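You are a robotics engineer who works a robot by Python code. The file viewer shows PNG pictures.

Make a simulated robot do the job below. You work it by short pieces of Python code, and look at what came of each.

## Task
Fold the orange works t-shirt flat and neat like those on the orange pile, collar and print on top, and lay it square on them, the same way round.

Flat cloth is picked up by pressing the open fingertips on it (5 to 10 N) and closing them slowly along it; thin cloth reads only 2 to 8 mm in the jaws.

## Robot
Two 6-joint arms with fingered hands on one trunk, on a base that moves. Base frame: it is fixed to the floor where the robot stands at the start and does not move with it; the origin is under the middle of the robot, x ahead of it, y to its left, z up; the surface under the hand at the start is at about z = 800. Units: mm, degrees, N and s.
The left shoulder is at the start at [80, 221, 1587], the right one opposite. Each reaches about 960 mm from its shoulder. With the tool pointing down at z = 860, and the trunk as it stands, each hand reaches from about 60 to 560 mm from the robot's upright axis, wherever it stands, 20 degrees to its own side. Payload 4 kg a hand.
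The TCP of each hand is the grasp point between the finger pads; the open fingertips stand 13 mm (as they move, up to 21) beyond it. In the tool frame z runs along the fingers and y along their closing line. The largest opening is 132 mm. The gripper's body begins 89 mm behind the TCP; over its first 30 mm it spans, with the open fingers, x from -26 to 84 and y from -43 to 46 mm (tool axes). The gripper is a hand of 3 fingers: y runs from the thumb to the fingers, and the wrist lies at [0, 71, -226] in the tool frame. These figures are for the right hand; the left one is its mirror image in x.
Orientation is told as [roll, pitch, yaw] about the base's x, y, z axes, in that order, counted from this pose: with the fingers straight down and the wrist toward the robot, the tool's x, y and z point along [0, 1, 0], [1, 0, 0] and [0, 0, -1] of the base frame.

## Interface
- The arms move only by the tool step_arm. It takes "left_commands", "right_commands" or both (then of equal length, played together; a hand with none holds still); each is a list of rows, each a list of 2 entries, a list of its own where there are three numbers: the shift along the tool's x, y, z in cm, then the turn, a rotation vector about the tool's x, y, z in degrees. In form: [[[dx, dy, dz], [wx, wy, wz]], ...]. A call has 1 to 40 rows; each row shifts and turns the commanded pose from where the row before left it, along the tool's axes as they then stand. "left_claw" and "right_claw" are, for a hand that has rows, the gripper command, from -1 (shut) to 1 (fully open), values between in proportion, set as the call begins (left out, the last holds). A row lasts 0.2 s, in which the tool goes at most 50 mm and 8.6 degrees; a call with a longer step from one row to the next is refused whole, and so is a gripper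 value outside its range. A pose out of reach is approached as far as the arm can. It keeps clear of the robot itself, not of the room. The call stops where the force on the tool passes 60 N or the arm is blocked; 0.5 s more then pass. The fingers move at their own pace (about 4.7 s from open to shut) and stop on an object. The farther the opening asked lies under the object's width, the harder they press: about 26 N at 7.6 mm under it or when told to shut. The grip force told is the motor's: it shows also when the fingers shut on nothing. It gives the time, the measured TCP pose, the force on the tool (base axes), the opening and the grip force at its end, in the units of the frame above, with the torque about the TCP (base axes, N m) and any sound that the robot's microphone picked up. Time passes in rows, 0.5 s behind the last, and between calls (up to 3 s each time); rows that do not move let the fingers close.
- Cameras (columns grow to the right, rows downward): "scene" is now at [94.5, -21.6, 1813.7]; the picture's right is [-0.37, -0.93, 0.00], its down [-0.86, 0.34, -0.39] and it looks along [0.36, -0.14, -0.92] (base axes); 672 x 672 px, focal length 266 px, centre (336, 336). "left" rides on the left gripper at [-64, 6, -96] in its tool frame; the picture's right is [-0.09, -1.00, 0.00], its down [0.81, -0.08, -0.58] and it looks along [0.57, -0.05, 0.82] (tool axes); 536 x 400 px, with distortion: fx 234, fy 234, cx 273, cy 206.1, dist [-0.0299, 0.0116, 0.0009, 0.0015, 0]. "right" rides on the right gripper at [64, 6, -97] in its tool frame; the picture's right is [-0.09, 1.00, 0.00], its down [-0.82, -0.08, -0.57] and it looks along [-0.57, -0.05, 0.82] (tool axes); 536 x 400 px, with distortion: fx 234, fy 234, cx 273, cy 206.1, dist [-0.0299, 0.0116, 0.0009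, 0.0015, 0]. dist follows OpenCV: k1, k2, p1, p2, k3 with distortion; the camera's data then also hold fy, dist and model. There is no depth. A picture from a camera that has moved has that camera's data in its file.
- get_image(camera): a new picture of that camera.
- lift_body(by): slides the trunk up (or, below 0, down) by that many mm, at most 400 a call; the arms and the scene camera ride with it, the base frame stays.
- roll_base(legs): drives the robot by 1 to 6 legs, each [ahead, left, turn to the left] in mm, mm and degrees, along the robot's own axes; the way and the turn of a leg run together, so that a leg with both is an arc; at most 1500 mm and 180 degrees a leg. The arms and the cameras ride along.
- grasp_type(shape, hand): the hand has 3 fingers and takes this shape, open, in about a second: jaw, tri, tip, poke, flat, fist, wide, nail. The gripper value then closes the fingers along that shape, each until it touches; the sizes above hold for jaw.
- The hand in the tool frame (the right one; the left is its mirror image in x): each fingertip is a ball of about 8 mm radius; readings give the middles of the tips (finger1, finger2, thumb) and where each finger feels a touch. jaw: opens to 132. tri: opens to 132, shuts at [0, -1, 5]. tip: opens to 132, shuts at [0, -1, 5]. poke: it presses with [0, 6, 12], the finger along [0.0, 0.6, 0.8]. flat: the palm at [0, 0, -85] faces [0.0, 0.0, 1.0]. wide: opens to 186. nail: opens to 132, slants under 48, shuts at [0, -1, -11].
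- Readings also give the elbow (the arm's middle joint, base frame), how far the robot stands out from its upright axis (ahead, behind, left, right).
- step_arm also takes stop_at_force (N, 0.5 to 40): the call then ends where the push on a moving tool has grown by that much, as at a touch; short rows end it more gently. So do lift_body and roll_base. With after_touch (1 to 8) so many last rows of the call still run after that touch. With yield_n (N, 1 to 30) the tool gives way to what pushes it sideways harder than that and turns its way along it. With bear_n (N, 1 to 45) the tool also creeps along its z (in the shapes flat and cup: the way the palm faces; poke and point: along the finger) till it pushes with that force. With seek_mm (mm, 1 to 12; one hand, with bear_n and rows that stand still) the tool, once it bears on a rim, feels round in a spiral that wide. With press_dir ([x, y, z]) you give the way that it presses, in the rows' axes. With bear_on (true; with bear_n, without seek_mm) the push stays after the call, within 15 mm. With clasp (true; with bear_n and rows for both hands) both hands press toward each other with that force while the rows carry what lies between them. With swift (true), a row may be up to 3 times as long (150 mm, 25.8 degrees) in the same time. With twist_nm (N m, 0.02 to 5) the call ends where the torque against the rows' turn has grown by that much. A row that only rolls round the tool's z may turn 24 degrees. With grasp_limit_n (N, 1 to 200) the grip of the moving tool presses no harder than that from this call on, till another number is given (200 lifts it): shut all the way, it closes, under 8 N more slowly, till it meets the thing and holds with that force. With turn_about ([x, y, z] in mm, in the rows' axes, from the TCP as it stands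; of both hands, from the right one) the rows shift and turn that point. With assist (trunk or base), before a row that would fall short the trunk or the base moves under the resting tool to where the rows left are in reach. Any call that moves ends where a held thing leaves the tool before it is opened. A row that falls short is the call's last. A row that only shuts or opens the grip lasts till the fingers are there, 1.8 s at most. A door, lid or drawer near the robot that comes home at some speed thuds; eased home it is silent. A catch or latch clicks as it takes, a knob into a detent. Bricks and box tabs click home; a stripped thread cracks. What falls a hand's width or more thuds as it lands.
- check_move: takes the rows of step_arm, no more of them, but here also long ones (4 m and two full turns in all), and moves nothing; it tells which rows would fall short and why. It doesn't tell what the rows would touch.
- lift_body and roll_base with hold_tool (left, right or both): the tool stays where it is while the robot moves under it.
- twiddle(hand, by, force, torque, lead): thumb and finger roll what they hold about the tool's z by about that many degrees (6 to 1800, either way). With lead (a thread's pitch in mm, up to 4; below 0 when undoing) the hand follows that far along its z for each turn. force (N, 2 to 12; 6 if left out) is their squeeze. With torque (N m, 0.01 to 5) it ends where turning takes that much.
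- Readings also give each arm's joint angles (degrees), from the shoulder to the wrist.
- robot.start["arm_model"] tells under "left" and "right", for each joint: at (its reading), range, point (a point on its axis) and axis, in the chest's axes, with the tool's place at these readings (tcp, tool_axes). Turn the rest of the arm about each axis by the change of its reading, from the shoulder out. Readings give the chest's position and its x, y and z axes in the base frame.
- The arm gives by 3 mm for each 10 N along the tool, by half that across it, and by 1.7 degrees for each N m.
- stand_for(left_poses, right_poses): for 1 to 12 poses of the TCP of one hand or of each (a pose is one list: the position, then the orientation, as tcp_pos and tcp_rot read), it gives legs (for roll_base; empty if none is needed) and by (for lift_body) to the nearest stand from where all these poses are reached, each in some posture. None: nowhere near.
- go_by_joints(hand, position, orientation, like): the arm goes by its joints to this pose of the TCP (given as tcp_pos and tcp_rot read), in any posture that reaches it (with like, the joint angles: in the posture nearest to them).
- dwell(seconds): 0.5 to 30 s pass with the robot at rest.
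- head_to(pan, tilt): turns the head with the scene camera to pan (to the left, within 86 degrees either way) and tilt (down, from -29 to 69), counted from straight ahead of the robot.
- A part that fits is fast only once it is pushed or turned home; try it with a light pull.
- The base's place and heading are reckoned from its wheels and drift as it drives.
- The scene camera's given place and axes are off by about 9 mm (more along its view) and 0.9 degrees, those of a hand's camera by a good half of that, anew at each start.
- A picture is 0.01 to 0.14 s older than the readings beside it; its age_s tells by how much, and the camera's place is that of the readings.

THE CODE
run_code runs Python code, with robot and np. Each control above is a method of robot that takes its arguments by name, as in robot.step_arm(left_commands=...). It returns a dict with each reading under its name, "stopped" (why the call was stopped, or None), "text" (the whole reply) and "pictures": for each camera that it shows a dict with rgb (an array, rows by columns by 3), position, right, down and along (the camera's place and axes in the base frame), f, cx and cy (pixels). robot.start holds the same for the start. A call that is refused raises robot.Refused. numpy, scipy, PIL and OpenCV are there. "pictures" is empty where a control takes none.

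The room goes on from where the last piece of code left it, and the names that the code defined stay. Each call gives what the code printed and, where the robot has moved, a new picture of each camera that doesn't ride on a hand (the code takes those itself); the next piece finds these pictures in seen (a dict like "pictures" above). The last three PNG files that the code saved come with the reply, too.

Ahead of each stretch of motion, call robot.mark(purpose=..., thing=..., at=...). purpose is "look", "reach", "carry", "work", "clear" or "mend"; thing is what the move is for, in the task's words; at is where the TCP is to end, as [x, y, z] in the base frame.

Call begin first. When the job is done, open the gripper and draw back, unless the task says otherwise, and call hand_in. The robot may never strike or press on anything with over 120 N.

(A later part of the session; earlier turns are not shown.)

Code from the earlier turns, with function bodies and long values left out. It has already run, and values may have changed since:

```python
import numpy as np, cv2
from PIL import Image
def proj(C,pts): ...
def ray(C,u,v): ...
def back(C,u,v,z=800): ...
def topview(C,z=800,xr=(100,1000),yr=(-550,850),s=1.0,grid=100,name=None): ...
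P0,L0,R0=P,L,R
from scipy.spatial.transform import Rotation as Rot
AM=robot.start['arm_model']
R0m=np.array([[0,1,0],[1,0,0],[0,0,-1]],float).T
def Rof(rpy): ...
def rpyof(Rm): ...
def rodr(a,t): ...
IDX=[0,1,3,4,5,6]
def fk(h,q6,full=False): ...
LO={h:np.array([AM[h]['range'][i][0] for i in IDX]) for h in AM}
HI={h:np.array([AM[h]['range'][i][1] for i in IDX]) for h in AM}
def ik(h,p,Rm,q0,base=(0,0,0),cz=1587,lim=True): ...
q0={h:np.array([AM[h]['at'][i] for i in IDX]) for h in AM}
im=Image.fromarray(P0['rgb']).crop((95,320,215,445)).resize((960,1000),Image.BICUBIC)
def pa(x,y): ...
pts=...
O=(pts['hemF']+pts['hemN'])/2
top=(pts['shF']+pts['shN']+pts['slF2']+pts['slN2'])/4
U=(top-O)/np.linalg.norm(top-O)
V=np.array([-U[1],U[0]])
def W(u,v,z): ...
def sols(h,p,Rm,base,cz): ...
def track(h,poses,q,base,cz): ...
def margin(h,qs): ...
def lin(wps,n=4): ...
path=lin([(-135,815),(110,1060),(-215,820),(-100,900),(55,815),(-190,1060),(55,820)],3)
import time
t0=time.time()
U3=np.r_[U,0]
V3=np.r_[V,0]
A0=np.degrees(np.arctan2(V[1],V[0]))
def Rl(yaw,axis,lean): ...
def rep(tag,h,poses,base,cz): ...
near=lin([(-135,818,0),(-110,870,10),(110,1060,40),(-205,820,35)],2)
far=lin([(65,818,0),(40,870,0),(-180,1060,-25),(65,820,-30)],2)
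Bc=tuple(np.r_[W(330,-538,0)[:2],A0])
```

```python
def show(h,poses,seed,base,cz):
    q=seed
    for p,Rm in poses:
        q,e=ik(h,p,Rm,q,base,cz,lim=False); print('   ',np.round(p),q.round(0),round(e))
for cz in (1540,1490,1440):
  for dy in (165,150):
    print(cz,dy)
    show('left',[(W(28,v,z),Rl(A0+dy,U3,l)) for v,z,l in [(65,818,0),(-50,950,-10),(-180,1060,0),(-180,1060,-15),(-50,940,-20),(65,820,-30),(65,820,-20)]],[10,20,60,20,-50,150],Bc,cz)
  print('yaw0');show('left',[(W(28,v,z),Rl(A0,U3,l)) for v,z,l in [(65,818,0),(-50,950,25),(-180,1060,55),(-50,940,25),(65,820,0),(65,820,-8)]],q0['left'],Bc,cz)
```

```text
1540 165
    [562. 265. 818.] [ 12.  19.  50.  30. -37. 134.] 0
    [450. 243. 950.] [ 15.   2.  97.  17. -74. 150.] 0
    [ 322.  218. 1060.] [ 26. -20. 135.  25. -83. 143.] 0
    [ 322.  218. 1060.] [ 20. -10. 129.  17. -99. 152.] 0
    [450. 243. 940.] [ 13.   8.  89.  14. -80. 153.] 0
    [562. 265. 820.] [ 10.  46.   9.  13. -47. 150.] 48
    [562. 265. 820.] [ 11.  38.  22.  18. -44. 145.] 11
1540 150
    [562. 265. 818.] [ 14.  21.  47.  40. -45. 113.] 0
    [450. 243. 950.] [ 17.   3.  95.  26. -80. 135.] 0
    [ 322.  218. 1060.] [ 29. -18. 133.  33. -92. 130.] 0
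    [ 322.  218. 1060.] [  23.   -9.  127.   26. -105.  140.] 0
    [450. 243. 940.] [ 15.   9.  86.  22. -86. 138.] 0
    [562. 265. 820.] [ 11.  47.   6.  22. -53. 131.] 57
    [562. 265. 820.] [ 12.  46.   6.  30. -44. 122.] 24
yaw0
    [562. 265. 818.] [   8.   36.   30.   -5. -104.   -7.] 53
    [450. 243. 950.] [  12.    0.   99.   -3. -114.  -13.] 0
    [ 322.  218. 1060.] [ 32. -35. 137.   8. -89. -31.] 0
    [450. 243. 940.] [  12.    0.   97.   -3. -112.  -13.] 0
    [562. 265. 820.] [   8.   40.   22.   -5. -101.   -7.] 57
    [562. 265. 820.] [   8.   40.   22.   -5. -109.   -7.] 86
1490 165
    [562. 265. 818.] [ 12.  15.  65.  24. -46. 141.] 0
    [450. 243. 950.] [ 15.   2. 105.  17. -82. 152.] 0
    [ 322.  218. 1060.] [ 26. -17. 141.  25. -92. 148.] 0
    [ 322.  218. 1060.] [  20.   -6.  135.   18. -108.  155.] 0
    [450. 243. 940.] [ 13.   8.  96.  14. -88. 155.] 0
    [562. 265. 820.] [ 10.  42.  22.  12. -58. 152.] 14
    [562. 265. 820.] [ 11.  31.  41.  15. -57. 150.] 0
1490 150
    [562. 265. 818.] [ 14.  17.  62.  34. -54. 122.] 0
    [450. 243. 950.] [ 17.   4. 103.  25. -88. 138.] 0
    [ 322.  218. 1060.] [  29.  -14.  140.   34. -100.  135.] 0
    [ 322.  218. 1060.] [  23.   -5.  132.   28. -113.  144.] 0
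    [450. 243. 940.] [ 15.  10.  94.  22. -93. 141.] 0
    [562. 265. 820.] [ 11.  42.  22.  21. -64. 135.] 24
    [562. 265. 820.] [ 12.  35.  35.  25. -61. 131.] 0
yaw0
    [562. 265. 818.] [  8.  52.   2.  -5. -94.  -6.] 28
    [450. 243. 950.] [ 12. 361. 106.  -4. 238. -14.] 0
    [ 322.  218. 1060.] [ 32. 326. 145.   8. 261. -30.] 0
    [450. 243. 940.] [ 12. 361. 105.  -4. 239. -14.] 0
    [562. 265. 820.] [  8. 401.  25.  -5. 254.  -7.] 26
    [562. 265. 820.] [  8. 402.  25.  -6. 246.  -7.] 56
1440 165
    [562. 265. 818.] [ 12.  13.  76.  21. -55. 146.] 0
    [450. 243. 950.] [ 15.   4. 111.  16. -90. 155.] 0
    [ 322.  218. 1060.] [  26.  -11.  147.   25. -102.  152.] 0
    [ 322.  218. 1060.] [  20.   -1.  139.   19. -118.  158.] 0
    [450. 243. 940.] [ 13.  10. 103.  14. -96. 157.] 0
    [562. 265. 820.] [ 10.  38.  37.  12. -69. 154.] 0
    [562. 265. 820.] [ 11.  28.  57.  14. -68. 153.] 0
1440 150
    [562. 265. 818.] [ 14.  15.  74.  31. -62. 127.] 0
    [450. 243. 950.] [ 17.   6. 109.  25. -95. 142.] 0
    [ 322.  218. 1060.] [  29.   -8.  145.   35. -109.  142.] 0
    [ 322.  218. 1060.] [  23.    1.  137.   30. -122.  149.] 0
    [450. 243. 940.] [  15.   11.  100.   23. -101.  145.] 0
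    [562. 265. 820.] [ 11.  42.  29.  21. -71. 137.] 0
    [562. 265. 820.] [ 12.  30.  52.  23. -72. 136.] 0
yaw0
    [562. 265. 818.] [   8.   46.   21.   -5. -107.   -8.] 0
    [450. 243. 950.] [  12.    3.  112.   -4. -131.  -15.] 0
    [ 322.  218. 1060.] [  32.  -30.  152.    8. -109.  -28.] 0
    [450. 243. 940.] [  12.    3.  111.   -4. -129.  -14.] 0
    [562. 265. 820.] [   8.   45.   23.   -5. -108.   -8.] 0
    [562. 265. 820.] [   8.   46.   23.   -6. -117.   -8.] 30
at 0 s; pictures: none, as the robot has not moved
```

```python
def strip(h,c,phi,lean,half=110,flip=True,dy=0):
    d=np.array([np.cos(np.radians(phi)),np.sin(np.radians(phi)),0]); n=np.array([-d[1],d[0],0])
    p=np.array(c,float)+(half if h=='left' else -half)*n
    return p,Rl(phi+(180 if (h=='left' and flip) else 0)+dy,-n,lean)
B2=tuple(np.r_[W(-100,-538,0)[:2],A0]); print(B2)
ph=A0-90
for h,seed in (('left',[12,15,65,24,-46,141]),('right',[12,15,65,24,-46,141])):
    print(h,'pick')
    show(h,[strip(h,W(345,-70,z),ph+a,l) for z,a,l in ((818,0,0),(900,0,0),(1000,0,0),(1100,0,0),(1100,0,20),(1100,0,-20))],seed,Bc,1487)
    print(h,'turn')
    show(h,[strip(h,W(345,v,z),ph+a,l) for v,z,a,l in ((-70,1200,0,0),(-60,1210,20,15),(-50,1220,40,30),(-30,1220,60,45),(-10,1220,78,55))],[20,10,100,50,-90,90],Bc,1587)
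    print(h,'lay')
    show(h,[strip(h,(x,540,z),-1,l) for x,z,l in ((600,1220,55),(750,1210,55),(750,1210,45),(650,1120,45),(550,1020,40),(450,930,35),(365,865,35))],[20,10,100,50,-30,90] if h=='left' else [-20,10,100,0,-70,30],B2,1587)
```

```text
(np.float64(-53.930322405757465), np.float64(275.19810069667926), np.float64(11.02839781351271))
left pick
    [599. -51. 818.] [-18.  27.  48.  42. -67.  94.] 0
    [599. -51. 900.] [-18.  23.  68.  39. -79. 105.] 0
    [ 599.  -51. 1000.] [-18.  24.  83.  38. -92. 115.] 0
    [ 599.  -51. 1100.] [ -18.   29.   93.   39. -104.  124.] 0
    [ 599.  -51. 1100.] [-10.  24.  94.  59. -96. 119.] 0
    [ 599.  -51. 1100.] [ -26.   34.   86.   19. -110.  124.] 0
left turn
    [ 599.  -51. 1200.] [ -18.   29.   93.   39. -103.  124.] 0
    [ 595.  -13. 1210.] [-10.  19. 105.  45. -89. 134.] 0
    [ 579.   17. 1220.] [ -5.   6. 118.  46. -69. 141.] 0
    [ 566.   40. 1220.] [ -7.  -9. 125.  39. -39. 145.] 0
    [ 551.   49. 1220.] [-18. -17. 126. -23. -15. 202.] 0
left lay
    [ 602.  650. 1220.] [ 10.   7. 101.  60. -25. 124.] 0
    [ 752.  650. 1210.] [  4.  30.  67.  86. -16.  96.] 0
    [ 752.  650. 1210.] [  4.  33.  68.  46. -22. 135.] 0
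    [ 652.  650. 1120.] [  7.  16.  79.  62. -21. 118.] 0
    [ 552.  650. 1020.] [ 11.   3.  81.  76. -23. 101.] 0
    [452. 650. 930.] [ 17.  -6.  78.  90. -27.  82.] 0
    [367. 650. 865.] [ 26. -11.  71. 105. -38.  60.] 0
right pick
    [383. -93. 818.] [-26. -10.  95.  38. -70. 107.] 0
    [383. -93. 900.] [-26. -11. 110.  36. -80. 116.] 0
    [ 383.  -93. 1000.] [-26.  -8. 124.  35. -95. 126.] 0
    [ 383.  -93. 1100.] [ -26.    0.  134.   38. -110.  137.] 0
    [ 383.  -93. 1100.] [ -38.    7.  128.   18. -121.  140.] 0
    [ 383.  -93. 1100.] [-13.  -7. 135.  59. -99. 128.] 0
right turn
    [ 383.  -93. 1200.] [ -26.    0.  134.   38. -110.  137.] 0
    [ 406. -127. 1210.] [ -28.    6.  131.   33. -129.  121.] 0
    [ 441. -154. 1220.] [ -31.    7.  131.   15. -139.   93.] 0
    [ 494. -168. 1220.] [ -31.    3.  132.   -6. -132.   57.] 0
    [ 548. -171. 1220.] [ -25.   -2.  132.  -10. -119.   31.] 0
right lay
    [ 598.  430. 1220.] [ -32.   28.   91.  -11. -108.   40.] 0
    [ 748.  430. 1210.] [-23.  48.  54.  -8. -90.  34.] 0
    [ 748.  430. 1210.] [-21.  55.  43.  -3. -94.  33.] 0
    [ 648.  430. 1120.] [-26.  36.  65.  -3. -97.  38.] 0
    [ 548.  430. 1020.] [-32.  24.  69.   0. -93.  44.] 0
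    [448. 430. 930.] [-38.  16.  67.   4. -86.  50.] 0
    [363. 430. 865.] [-47.  11.  62.   5. -76.  58.] 0
at 0 s; pictures: none, as the robot has not moved
```

```python
robot.mark(purpose='reach',thing='orange works t-shirt, near side fold line',at=[float(x) for x in W(28,-135,818)])
r=robot.roll_base(legs=[[26,-149,11.2]])
print(r['text'])
def pics():
    return [robot.get_image(camera=c)['pictures'][c] for c in ('scene','left','right')]
P1,L1,R1=pics()
topview(P1,name='t.png')
Image.fromarray(np.hstack([L1['rgb'],R1['rgb']])).resize((1608,600),Image.LANCZOS).save('h.png')
```

```text
time_s: 2.3
left_tcp_pos: [361.6, 522.4, 996.5]
left_tcp_rot: [-0.2, 0.2, 10.9]
left_force: [0.0, -0.3, 0.3]
left_ft_torque: [0.06, 0.0, 0.01]
left_grip_width: 131.8
left_finger_force: 0.0
left_shape: jaw
left_fingertips: [[-12.3, 73.9, 4.5], [11.5, 73.6, 4.8], [-0.3, -75.0, 3.8]]
left_joint angles: [41.0, 32.0, 0.0, 53.6, -27.8, -115.2, -46.3]
left_elbow: [220.0, 268.0, 1289.0]
right_tcp_pos: [704.0, -297.6, 998.2]
right_tcp_rot: [-0.2, 0.2, 11.0]
right_force: [0.6, 0.2, -0.2]
right_ft_torque: [-0.03, 0.11, -0.01]
right_grip_width: 131.8
right_finger_force: 0.1
right_shape: jaw
right_fingertips: [[12.3, 73.8, 5.0], [-11.3, 73.5, 5.2], [0.0, -74.8, 4.0]]
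right_joint angles: [5.2, 44.2, 0.0, 31.8, -3.8, -115.8, -5.7]
right_elbow: [450.0, -319.0, 1345.0]
trunk travel left (down, up): [-839.0, 1.0]
robot x, y, heading: [37.6, -146.5, 10.9]
stands out: [750.0, 290.0, 650.0, 320.0]
chest position: [45.7, -142.5, 1586.7]
chest axes: [[0.9816, 0.1908, -0.003], [-0.1908, 0.9816, -0.0018], [0.0026, 0.0024, 1.0]]
head pan, tilt: [-21.5, 67.0]
at 2 s; pictures: scene, t.png, h.png
```

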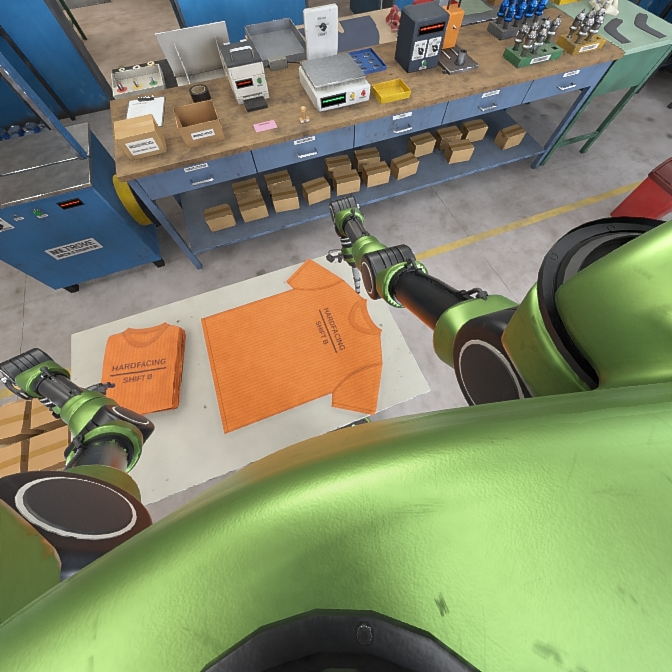

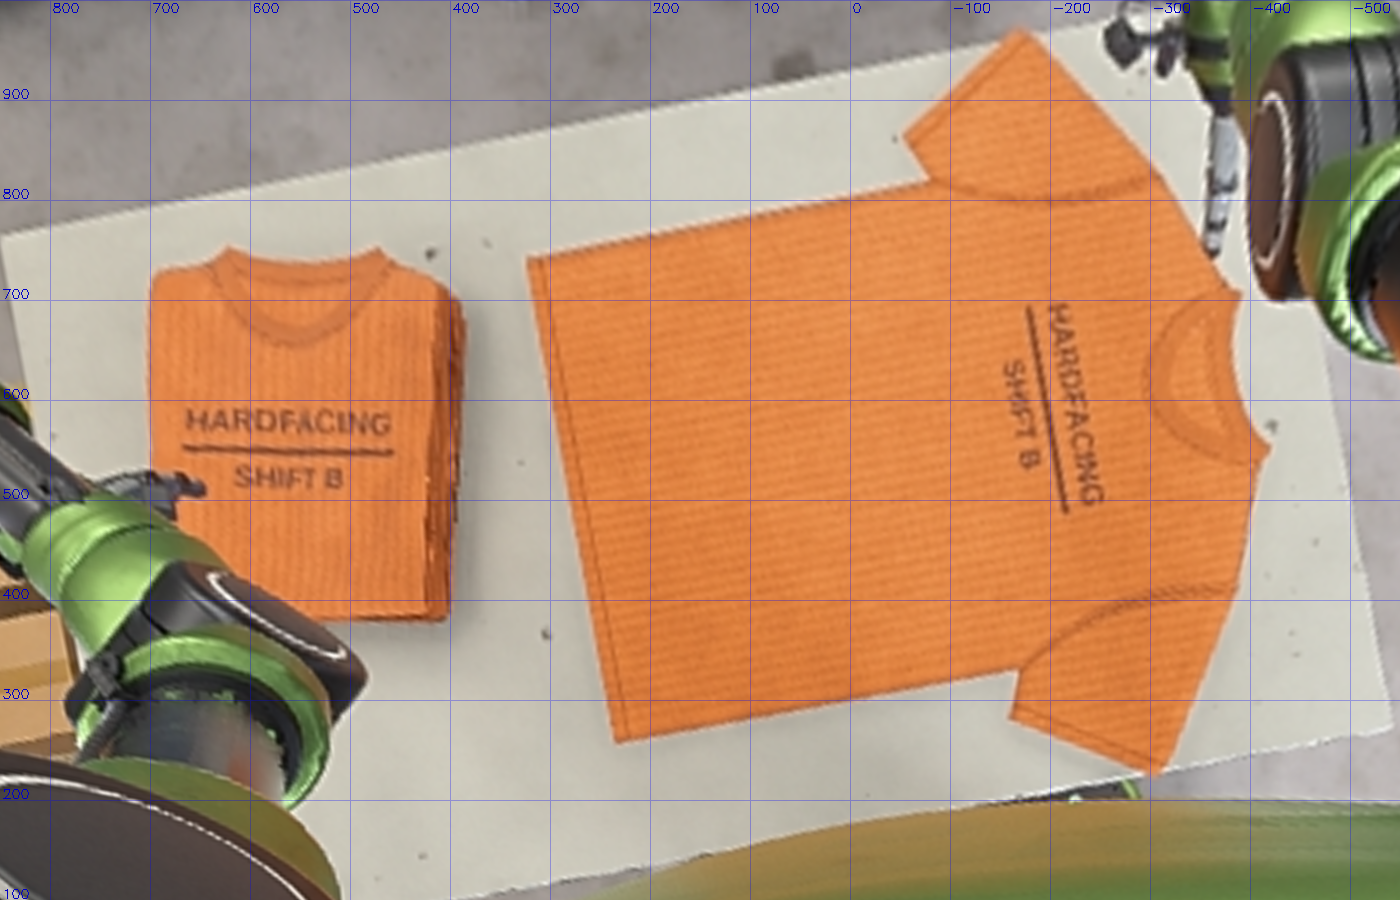

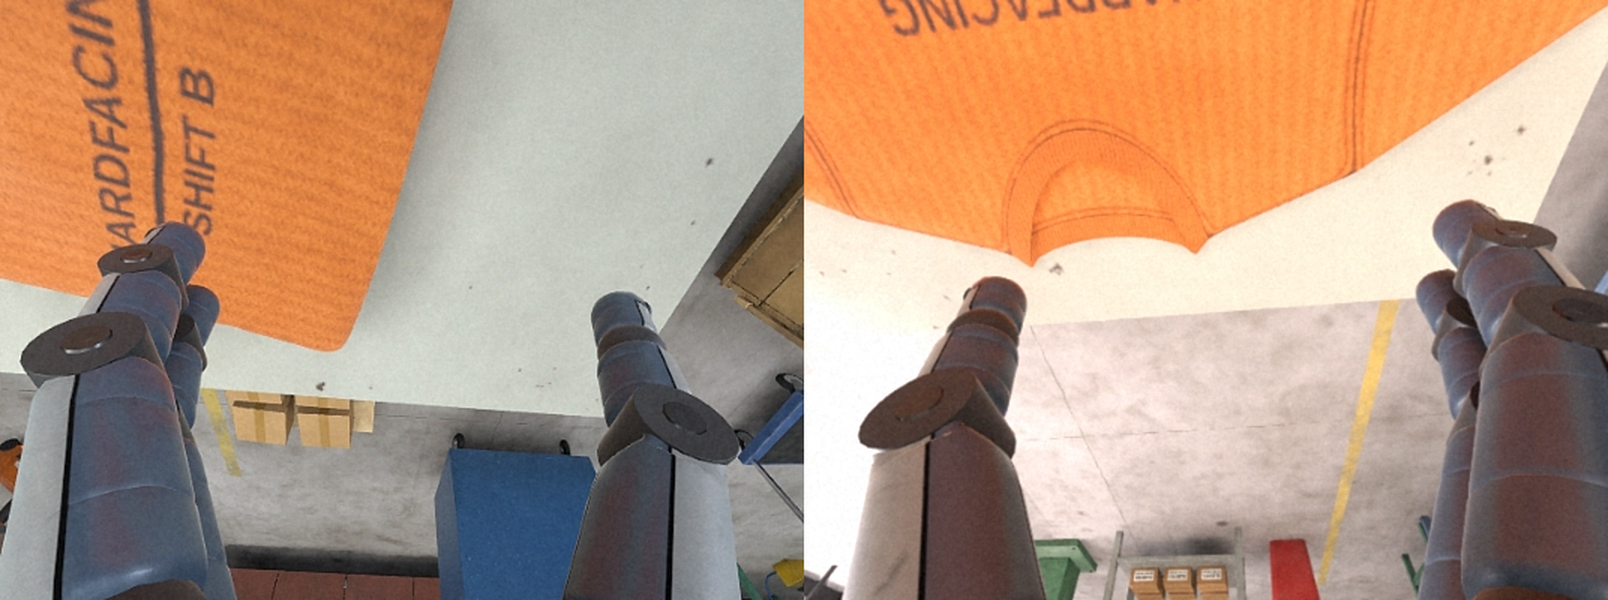

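```python
from scipy.spatial.transform import Slerp
from scipy.interpolate import PchipInterpolator
last=r
def cur(h,r=None):
    r=r or last
    return np.array(r[h+'_tcp_pos'],float),Rof(r[h+'_tcp_rot'])
def rows_from(start,poses):
    p,Rm=start; rows=[]
    for p2,R2 in poses:
        rows.append([[float(x) for x in Rm.T@(p2-p)/10],[float(x) for x in np.degrees(Rot.from_matrix(Rm.T@R2).as_rotvec())]])
        p,Rm=p2,R2
    return rows
def ease(n,a=0.25):
    t=(np.arange(n)+0.5)/n; w=np.minimum(1,np.minimum(t,1-t)/a); return np.cumsum(w)/w.sum()
def curve(wps,n,knots=None,a=0.25):
    wps=np.array(wps,float)
    if knots is None:
        d=np.r_[0,np.cumsum(np.linalg.norm(np.diff(wps,axis=0),axis=1))]; knots=d/d[-1]
    return PchipInterpolator(knots,wps,axis=0)(np.clip(ease(n,a),0,1))
def brief(r):
    print('t',r.get('time_s'),'stopped',r['stopped'])
    for h in ('left','right'):
        p=np.array(r[h+'_tcp_pos']); 
        print(h,p,'uv',round((p[:2]-O)@U,1),round((p[:2]-O)@V,1),r[h+'_tcp_rot'],'F',r[h+'_force'],'T',r[h+'_ft_torque'],'w',r[h+'_grip_width'],r[h+'_finger_force'],r[h+'_fingertips'],r[h+'_joint angles'])
    print('chest',r['chest position'])
def go(PL,PR,check=False,**kw):
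    global last
    a={}
    if PL is not None: a['left_commands']=rows_from(cur('left'),PL)
    if PR is not None: a['right_commands']=rows_from(cur('right'),PR)
    if check:
        c=robot.check_move(**a); print(c['text']); return c
    r=robot.step_arm(**a,**kw); last=r; brief(r); return r
def yawposes(arr): return [(x[:3],Rof([0,0,x[3]])) for x in arr]
pl,_=cur('left'); pr,_=cur('right')
gl=W(28,-135,862); gr=W(628,-135,862)
PL=yawposes(curve([np.r_[pl,A0],np.r_[(pl[:2]+gl[:2])/2+[40,0],915,A0],np.r_[gl-[0,0,15],A0]],12))
PR=yawposes(curve([np.r_[pr,A0],np.r_[(pr[:2]+gr[:2])/2,915,A0],np.r_[gr-[0,0,15],A0]],12))
go(PL,PR,check=True)
print('crate',back(L1,480,185,0),back(L1,480,185,300),back(L1,530,130,0),back(L1,530,130,300))
topview(L1,z=845,xr=(100,800),yr=(300,900),s=1.5,name='tl.png');topview(R1,xr=(200,1000),yr=(-600,100),s=1.2,name='tr.png')
```

```text
right hand would fall short: row 2, 3, 4, 5, 6, 7, 8, 9, 10 (row 2: joint 5 at its end (1 is at the shoulder); short by 9.0 mm and 0.0 degrees; another posture of the arm reaches the last pose; with assist the robot looks for a place from which the rows are in reach)
left fingertips at the last pose, as now bent (base frame): [[441.0, 227.0, 843.0], [436.0, 251.0, 843.0], [292.0, 210.0, 844.0]]
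right fingertips at the last pose, as now bent (base frame): [[550.0, -338.0, 843.0], [554.0, -362.0, 843.0], [406.0, -378.0, 843.0]]
crate [-882.4881211   746.90210315    0.        ] [-536.19610104  668.36146013  300.        ] [-879.51887279  436.50532682    0.        ] [-534.04168487  443.1449188   300.        ]
at 2 s; pictures: scene, tl.png, tr.png
```

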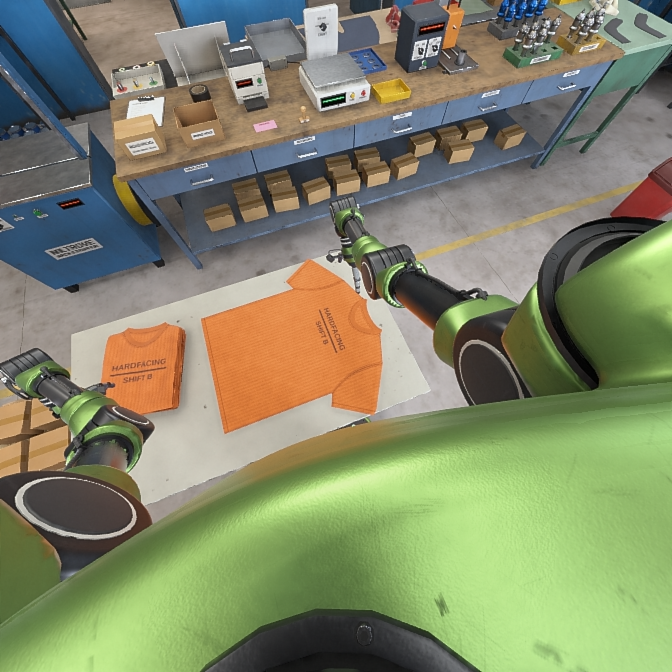

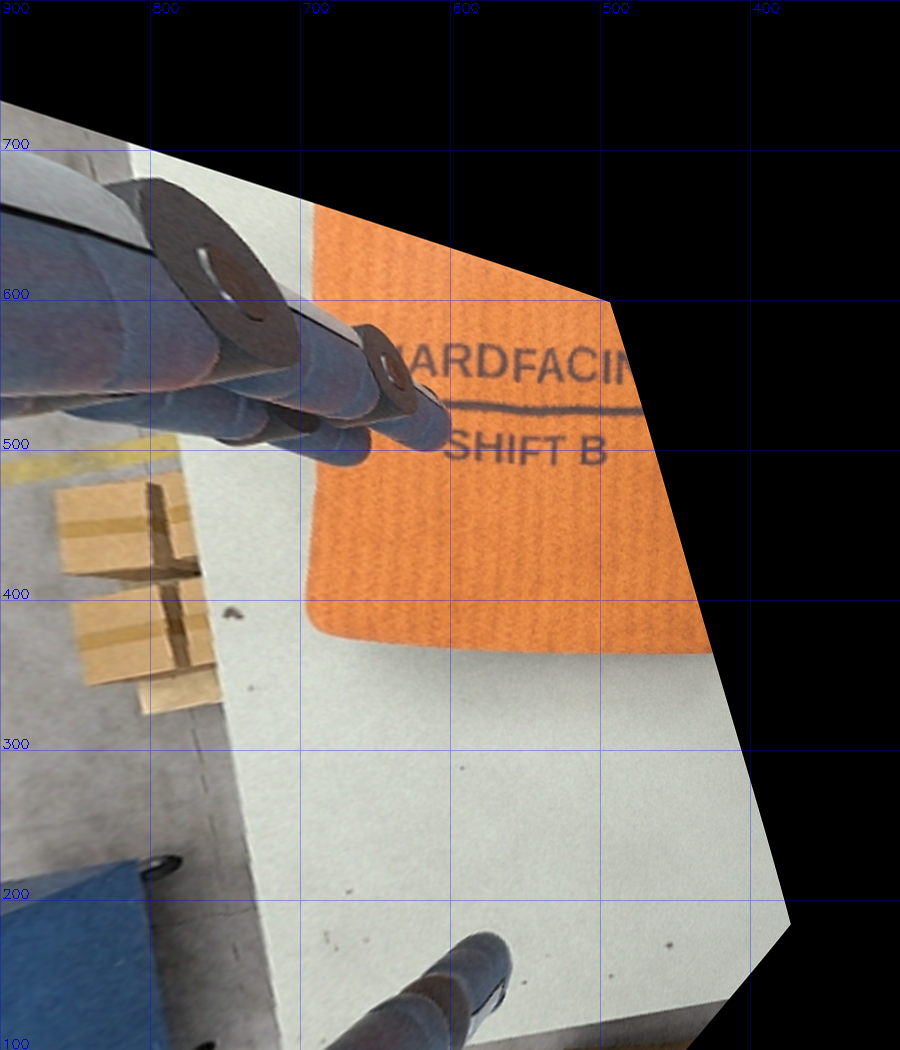

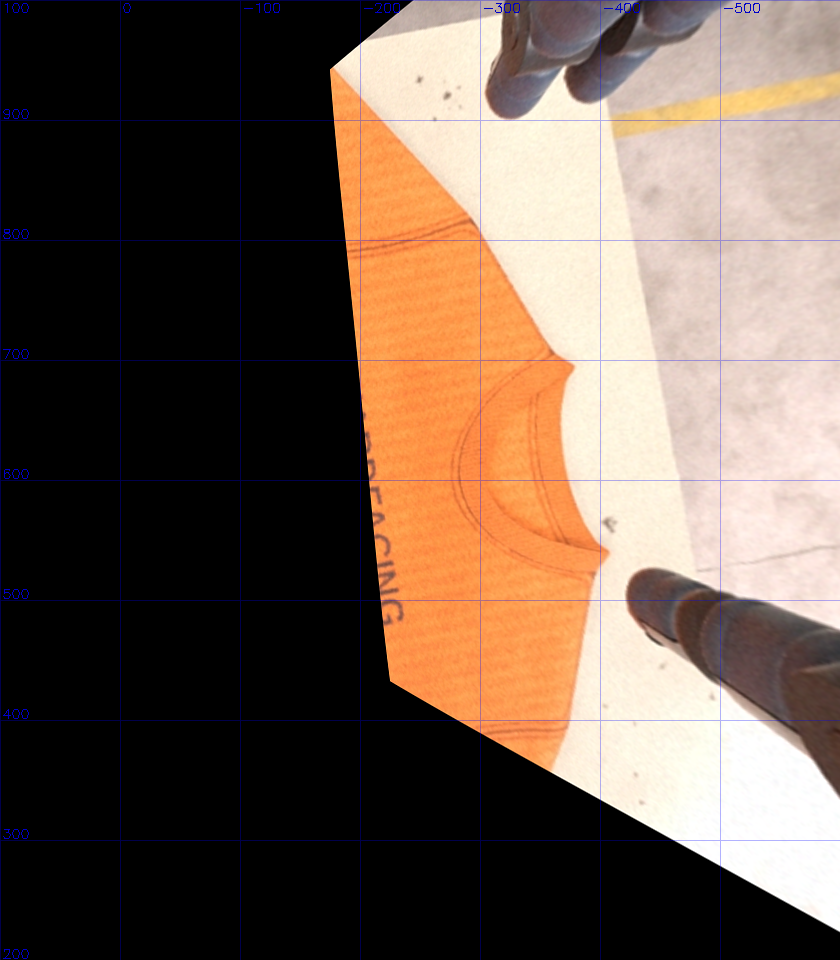

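```python
def ylposes(arr,axis=None): return [(x[:3],Rl(x[3],U3 if axis is None else axis,x[4])) for x in arr]
kn=[0,0.5,1]
PL=ylposes(curve([np.r_[pl,A0,0],np.r_[(pl[:2]+gl[:2])/2,935,A0,8],np.r_[gl,A0,3]],12,kn))
PR=ylposes(curve([np.r_[pr,A0,0],np.r_[(pr[:2]+gr[:2])/2,915,A0,14],np.r_[gr,A0,3]],12,kn))
c=go(PL,PR,check=True)
if 'short' not in c['text']:
    go(PL,PR,left_claw=0.1,right_claw=0.1)
    P2,L2,R2=pics()
    Image.fromarray(np.hstack([L2['rgb'],R2['rgb']])).resize((1608,600),Image.LANCZOS).save('h.png')
    topview(L2,xr=(150,600),yr=(50,500),s=2,grid=50,name='tl.png');topview(R2,xr=(250,700),yr=(-550,-100),s=2,grid=50,name='tr.png')
```

```text
left hand would fall short: row 3 (row 3: joint 5 at its end (1 is at the shoulder); short by 30.0 mm and 2.0 degrees; another posture of the arm reaches the last pose; with assist the robot looks for a place from which the rows are in reach)
right hand would fall short: row 1, 2, 3, 4, 5, 6, 7, 8, 9, 10, 11 (row 1: joint 5 at its end (1 is at the shoulder); short by 3.0 mm and 1.0 degrees; another posture of the arm reaches the last pose; with assist the robot looks for a place from which the rows are in reach)
left fingertips at the last pose, as now bent (base frame): [[441.0, 227.0, 862.0], [436.0, 251.0, 862.0], [292.0, 211.0, 855.0]]
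right fingertips at the last pose, as now bent (base frame): [[550.0, -338.0, 861.0], [554.0, -362.0, 861.0], [406.0, -378.0, 854.0]]
at 2 s; pictures: scene
```

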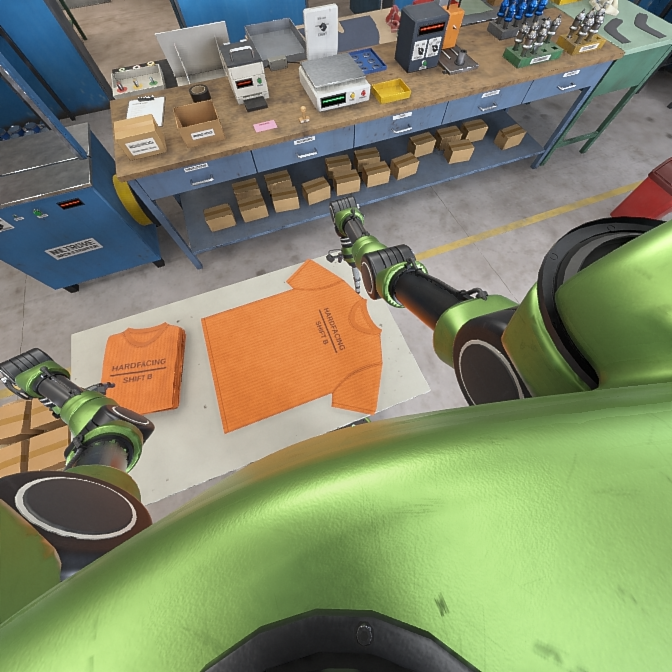

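```python
def state():
    b=last['robot x, y, heading']; return tuple(b),last['chest position'][2]
def qnow(h): return np.array([last[h+'_joint angles'][i] for i in IDX])
def sh(h,poses):
    b,cz=state(); show(h,poses,qnow(h),b,cz)
sh('left',PL); sh('right',PR)
```

```text
[362. 517. 994.] [  41.   32.   52.  -27. -114.  -45.] 0
    [362. 500. 988.] [  40.   29.   57.  -26. -115.  -45.] 0
    [362. 473. 977.] [  39.   23.   64.  -24. -115.  -43.] 0
    [363. 440. 964.] [  37.   18.   70.  -22. -115.  -41.] 0
    [363. 407. 950.] [  34.   14.   74.  -19. -115.  -38.] 0
    [364. 375. 935.] [  31.   10.   77.  -18. -114.  -35.] 0
    [364. 342. 920.] [  28.    7.   78.  -16. -113.  -31.] 0
    [365. 309. 904.] [  24.    5.   78.  -14. -113.  -26.] 0
    [365. 276. 888.] [  20.    3.   77.  -12. -112.  -21.] 0
    [366. 249. 874.] [  16.    3.   74.  -10. -112.  -17.] 0
    [366. 232. 865.] [  14.    3.   72.   -9. -111.  -14.] 0
    [366. 227. 862.] [  13.    3.   72.   -8. -111.  -13.] 0
    [ 700. -299.  995.] [   5.   44.   31.   -4. -114.   -5.] 0
    [ 687. -302.  984.] [   5.   37.   43.   -4. -116.   -6.] 0
    [ 667. -308.  967.] [   6.   29.   54.   -4. -116.   -7.] 0
    [ 642. -316.  948.] [   7.   22.   63.   -4. -113.   -7.] 0
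    [ 617. -323.  930.] [   7.   16.   68.   -4. -111.   -8.] 0
    [ 592. -330.  915.] [   8.   12.   72.   -4. -109.   -9.] 0
    [ 568. -337.  901.] [   9.    8.   74.   -4. -108.   -9.] 0
    [ 543. -344.  888.] [  10.    6.   75.   -5. -108.  -10.] 0
    [ 518. -351.  877.] [  10.    4.   74.   -6. -109.  -11.] 0
    [ 497. -357.  868.] [  11.    3.   73.   -7. -110.  -11.] 0
    [ 485. -361.  863.] [  11.    3.   72.   -7. -111.  -12.] 0
    [ 481. -362.  862.] [  11.    3.   72.   -7. -112.  -12.] 0
at 2 s; pictures: none, as the robot has not moved
```

```python
def mk(p0,g,leans,n=12):
    pos=curve([p0,np.r_[(p0[:2]+g[:2])/2,(p0[2]+g[2])/2-8],g],n,[0,0.5,1])
    le=PchipInterpolator([0,2,5,n],leans)(np.arange(1,n+1))
    return [(p,Rl(A0,U3,l)) for p,l in zip(pos,le)]
gl=W(28,-135,852); gr=W(628,-135,852)
PL=mk(pl,gl,[0,9,13,3]); PR=mk(pr,gr,[0,11,16,3])
c=go(PL,PR,check=True)
if 'short' not in c['text']:
    go(PL,PR,left_claw=0.1,right_claw=0.1)
    P2,L2,R2=pics()
    Image.fromarray(np.hstack([L2['rgb'],R2['rgb']])).resize((1608,600),Image.LANCZOS).save('h.png')
    topview(L2,xr=(150,600),yr=(50,500),s=2,grid=50,name='tl.png');topview(R2,xr=(250,700),yr=(-550,-100),s=2,grid=50,name='tr.png')
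```

```text
right hand would fall short: row 1, 2, 3, 4, 5, 6, 7, 8, 9, 10 (row 1: joint 5 at its end (1 is at the shoulder); short by 5.0 mm and 6.0 degrees; another posture of the arm reaches the last pose; with assist the robot looks for a place from which the rows are in reach)
left fingertips at the last pose, as now bent (base frame): [[441.0, 227.0, 852.0], [436.0, 251.0, 852.0], [292.0, 211.0, 845.0]]
right fingertips at the last pose, as now bent (base frame): [[550.0, -338.0, 851.0], [554.0, -362.0, 851.0], [406.0, -378.0, 844.0]]
at 2 s; pictures: scene
```

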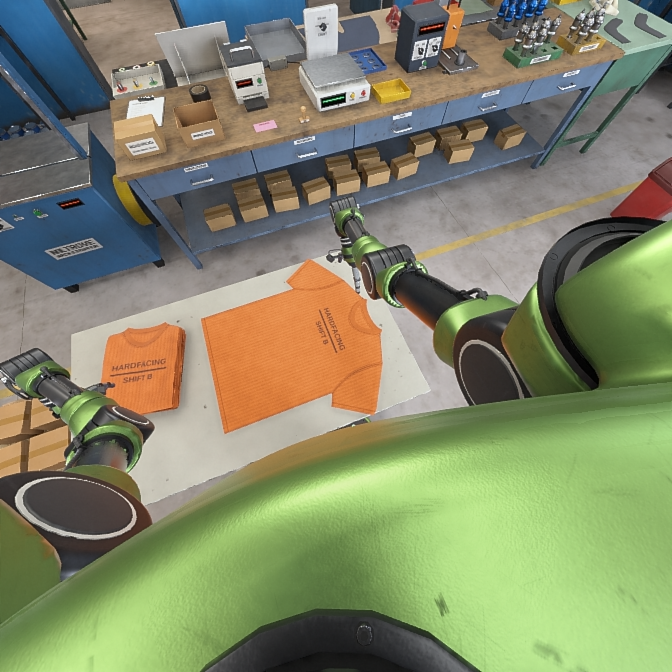

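```python
sh('right',PR[:5])
for d,l in (([0,0,-10],0),([0,0,-25],0),([0,0,-10],4),([-10,0,-20],4),([0,0,0],8),([0,0,0],0)):
    print(d,l); go(None,[(pr+d,Rl(A0,U3,l))],check=True)
```

```text
[ 700. -299.  995.] [   5.   36.   46.   -3. -116.   -6.] 0
    [ 687. -302.  985.] [   6.   30.   57.   -3. -115.   -6.] 0
    [ 667. -308.  969.] [   6.   24.   63.   -3. -114.   -7.] 0
    [ 642. -316.  951.] [   7.   18.   69.   -3. -112.   -7.] 0
    [ 617. -323.  934.] [   8.   14.   72.   -3. -110.   -8.] 0
[0, 0, -10] 0
every row is in reach
right fingertips at the last pose, as now bent (base frame): [[773.0, -274.0, 984.0], [777.0, -297.0, 984.0], [629.0, -314.0, 985.0]]
[0, 0, -25] 0
right hand would fall short: row 1 (row 1: the arm is stretched; short by 5.0 mm and 0.0 degrees; no clear posture reaches the last pose from here; it does with the base 318.0 mm ahead and 318.0 to the left; it does with the tool turned by [3.0, -15.0, 0.0] degrees about the base axes; with assist the robot looks for a place from which the rows are in reach)
right fingertips at the last pose, as now bent (base frame): [[773.0, -274.0, 969.0], [777.0, -297.0, 969.0], [629.0, -314.0, 970.0]]
[0, 0, -10] 4
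every row is in reach
right fingertips at the last pose, as now bent (base frame): [[773.0, -274.0, 989.0], [777.0, -297.0, 989.0], [629.0, -314.0, 980.0]]
[-10, 0, -20] 4
every row is in reach
right fingertips at the last pose, as now bent (base frame): [[763.0, -274.0, 979.0], [768.0, -297.0, 979.0], [619.0, -314.0, 970.0]]
[0, 0, 0] 8
right hand would fall short: row 1 (row 1: joint 5 at its end (1 is at the shoulder); short by 1.0 mm and 8.0 degrees; no clear posture reaches the last pose from here; it does with the base 318.0 mm ahead and 318.0 to the left; it does with the tool turned by [12.0, -8.0, 1.0] degrees about the base axes; with assist the robot looks for a place from which the rows are in reach)
right fingertips at the last pose, as now bent (base frame): [[773.0, -274.0, 1004.0], [777.0, -297.0, 1004.0], [630.0, -314.0, 984.0]]
[0, 0, 0] 0
every row is in reach
right fingertips at the last pose, as now bent (base frame): [[773.0, -274.0, 994.0], [777.0, -297.0, 994.0], [629.0, -314.0, 995.0]]
at 2 s; pictures: scene
```

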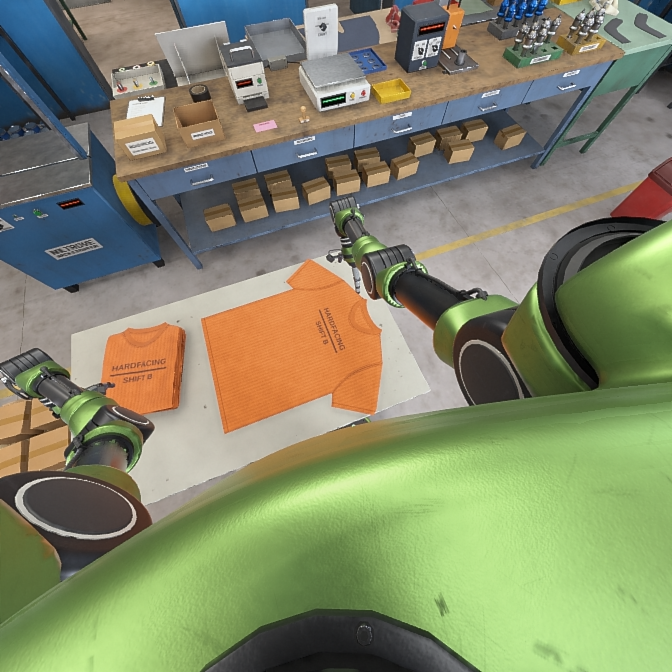

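```python
pos=curve([pr,pr-25*V3-[0,0,42],np.r_[(pr[:2]+gr[:2])/2,888],gr],12,[0,0.14,0.53,1])
le=PchipInterpolator([0,2,6,12],[0,6,11,3])(np.arange(1,13))
PR=[(p,Rl(A0,U3,l)) for p,l in zip(pos,le)]
sh('right',PR)
c=go(PL,PR,check=True)
if 'short' not in c['text']:
    go(PL,PR,left_claw=0.1,right_claw=0.1)
    P2,L2,R2=pics()
    Image.fromarray(np.hstack([L2['rgb'],R2['rgb']])).resize((1608,600),Image.LANCZOS).save('h.png')
    topview(L2,xr=(150,600),yr=(50,500),s=2,grid=50,name='tl.png');topview(R2,xr=(250,700),yr=(-550,-100),s=2,grid=50,name='tr.png')
```

```text
[ 701. -298.  992.] [   5.   41.   37.   -3. -114.   -5.] 0
    [ 692. -300.  974.] [   5.   36.   43.   -3. -113.   -6.] 0
    [ 674. -304.  950.] [   5.   32.   47.   -3. -111.   -6.] 0
    [ 651. -311.  927.] [   6.   26.   52.   -3. -109.   -6.] 0
    [ 625. -319.  907.] [   7.   21.   57.   -4. -107.   -7.] 0
    [ 599. -328.  891.] [   8.   16.   61.   -4. -106.   -8.] 0
    [ 574. -336.  879.] [   9.   12.   64.   -4. -106.   -9.] 0
    [ 548. -343.  869.] [   9.    9.   67.   -5. -105.  -10.] 0
    [ 521. -351.  860.] [  10.    6.   70.   -6. -106.  -10.] 0
    [ 499. -357.  855.] [  11.    3.   71.   -6. -106.  -11.] 0
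    [ 485. -361.  852.] [  11.    3.   71.   -7. -108.  -12.] 0
    [ 481. -362.  852.] [  11.    4.   69.   -7. -110.  -12.] 0
right hand would fall short: row 1 (row 1: joint 5 at its end (1 is at the shoulder); short by 5.0 mm and 3.0 degrees; another posture of the arm reaches the last pose; with assist the robot looks for a place from which the rows are in reach)
left fingertips at the last pose, as now bent (base frame): [[441.0, 227.0, 852.0], [436.0, 251.0, 852.0], [292.0, 211.0, 845.0]]
right fingertips at the last pose, as now bent (base frame): [[550.0, -338.0, 851.0], [555.0, -361.0, 851.0], [406.0, -378.0, 844.0]]
at 2 s; pictures: scene
```

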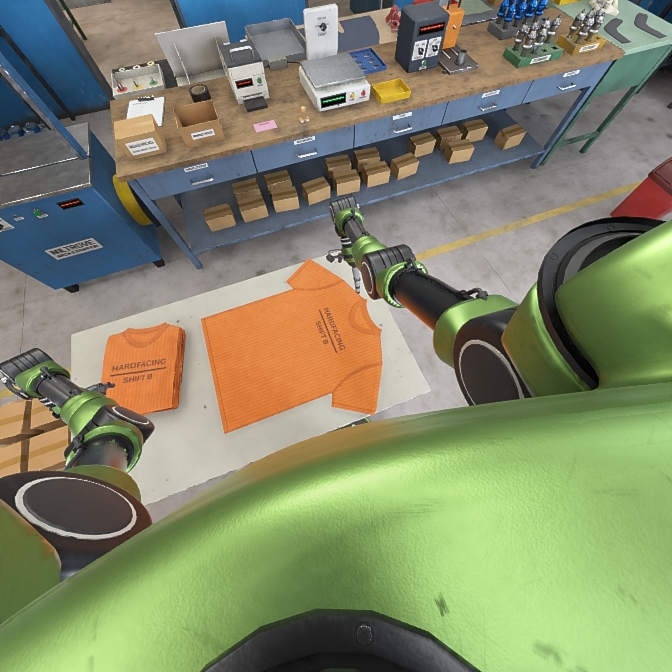

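```python
PR[0]=(pr-3*V3-[0,0,13],Rl(A0,U3,2.5))
c=go(PL,PR,check=True)
if 'short' not in c['text']:
    go(PL,PR,left_claw=0.1,right_claw=0.1)
    P2,L2,R2=pics()
    Image.fromarray(np.hstack([L2['rgb'],R2['rgb']])).resize((1608,600),Image.LANCZOS).save('h.png')
    topview(L2,xr=(150,600),yr=(50,500),s=2,grid=50,name='tl.png');topview(R2,xr=(250,700),yr=(-550,-100),s=2,grid=50,name='tr.png')
```

```text
every row is in reach
left fingertips at the last pose, as now bent (base frame): [[441.0, 227.0, 852.0], [436.0, 251.0, 852.0], [292.0, 211.0, 845.0]]
right fingertips at the last pose, as now bent (base frame): [[550.0, -338.0, 851.0], [555.0, -361.0, 851.0], [406.0, -378.0, 844.0]]
t 5.5 stopped None
left [366.2 225.1 852.8] uv 29.5 -135.2 [0.1, -2.9, 11.0] F [0.0, -0.5, -0.2] T [0.08, 0.01, 0.01] w 72.0 0.0 [[-11.9, 44.0, 5.2], [11.9, 44.3, 4.2], [0.1, -45.3, 4.5]] [12.5, 3.1, 0.0, 70.7, -8.0, -110.0, -12.7]
right [ 479.6 -363.9  852.3] uv 629.4 -136.6 [0.1, -3.2, 11.0] F [0.6, 0.5, 0.4] T [-0.06, 0.1, 0.0] w 71.8 0.1 [[11.8, 43.9, 5.0], [-12.8, 43.9, 4.2], [0.2, -45.3, 4.2]] [11.9, 2.6, 0.0, 71.2, -7.4, -109.8, -12.2]
chest [44.0, -145.8, 1586.7]
at 6 s; pictures: scene, h.png, tl.png, tr.png
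```

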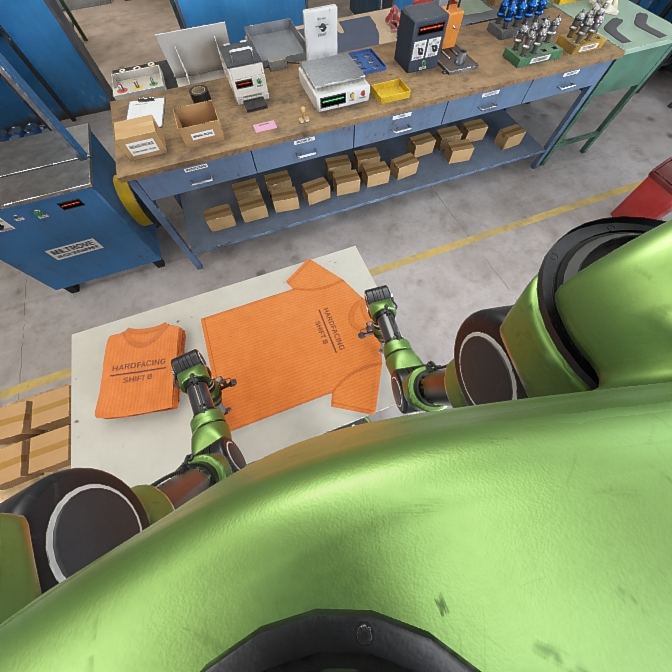

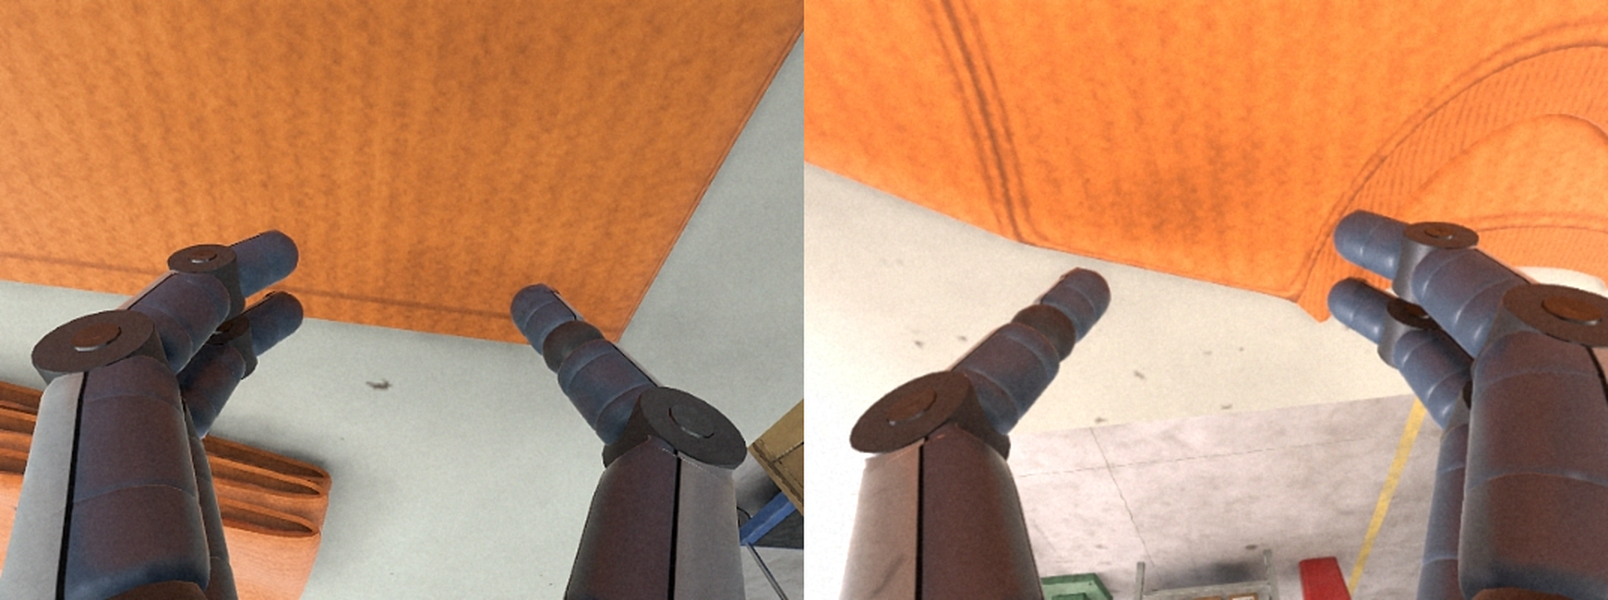

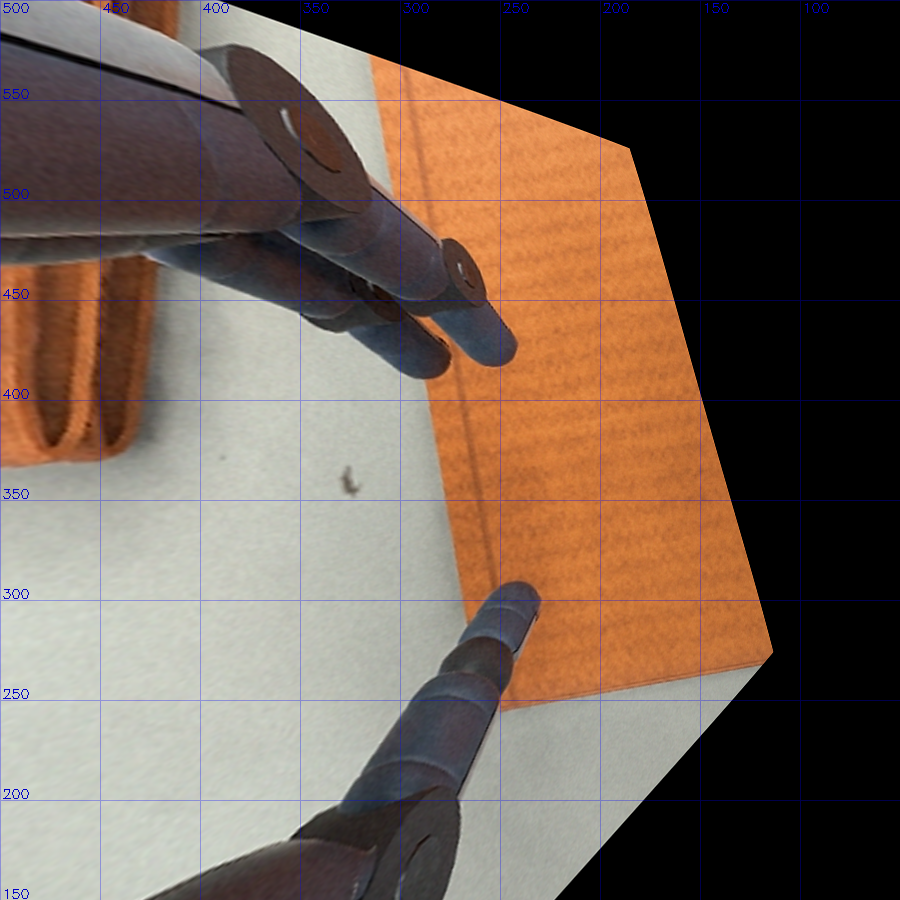

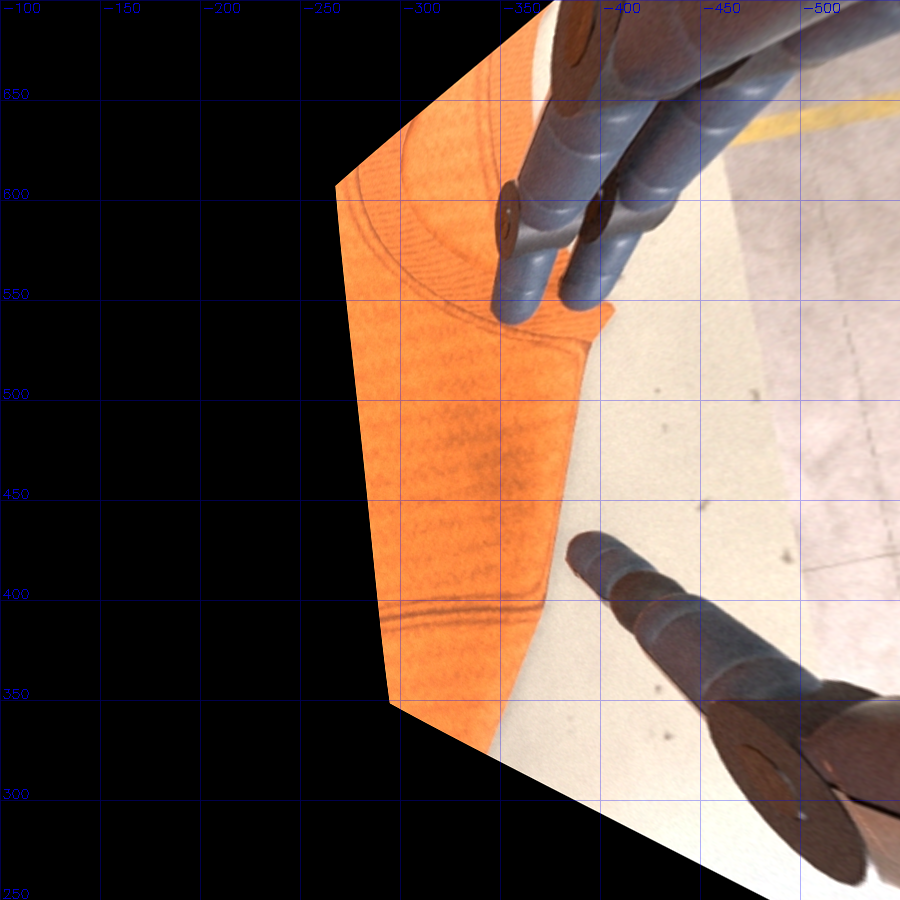

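```python
def tips(h,r=None):
    r=r or last; p,Rm=cur(h,r); return np.array([p+Rm@np.array(t) for t in r[h+'_fingertips']])
def overlay(C,h,r=None,s=4,box=(130,120,430,270)):
    im=cv2.resize(C['rgb'],None,fx=s,fy=s,interpolation=cv2.INTER_CUBIC)
    for t in tips(h,r):
        d=t-C['position']; n=np.linalg.norm(d); d/=n
        a=np.cross(d,[0,0,1]); a/=np.linalg.norm(a); b=np.cross(d,a)
        cir=np.array([t+8*(np.cos(k)*a+np.sin(k)*b) for k in np.linspace(0,6.283,40)])
        cv2.polylines(im,[np.round((proj(C,cir)+0.5)*s-0.5).astype(np.int32)],True,(0,255,0),1)
    return im[box[1]*s:box[3]*s,box[0]*s:box[2]*s]
Image.fromarray(np.vstack([overlay(L2,'left'),overlay(R2,'right')])).save('a.png')
Image.fromarray(np.vstack([overlay(L0,'left',robot.start,s=3,box=(70,120,480,270)),overlay(R0,'right',robot.start,s=3,box=(70,120,480,270))])).save('b.png')
topview(P2,name='t.png')
```

```text
at 6 s; pictures: a.png, b.png, t.png
```

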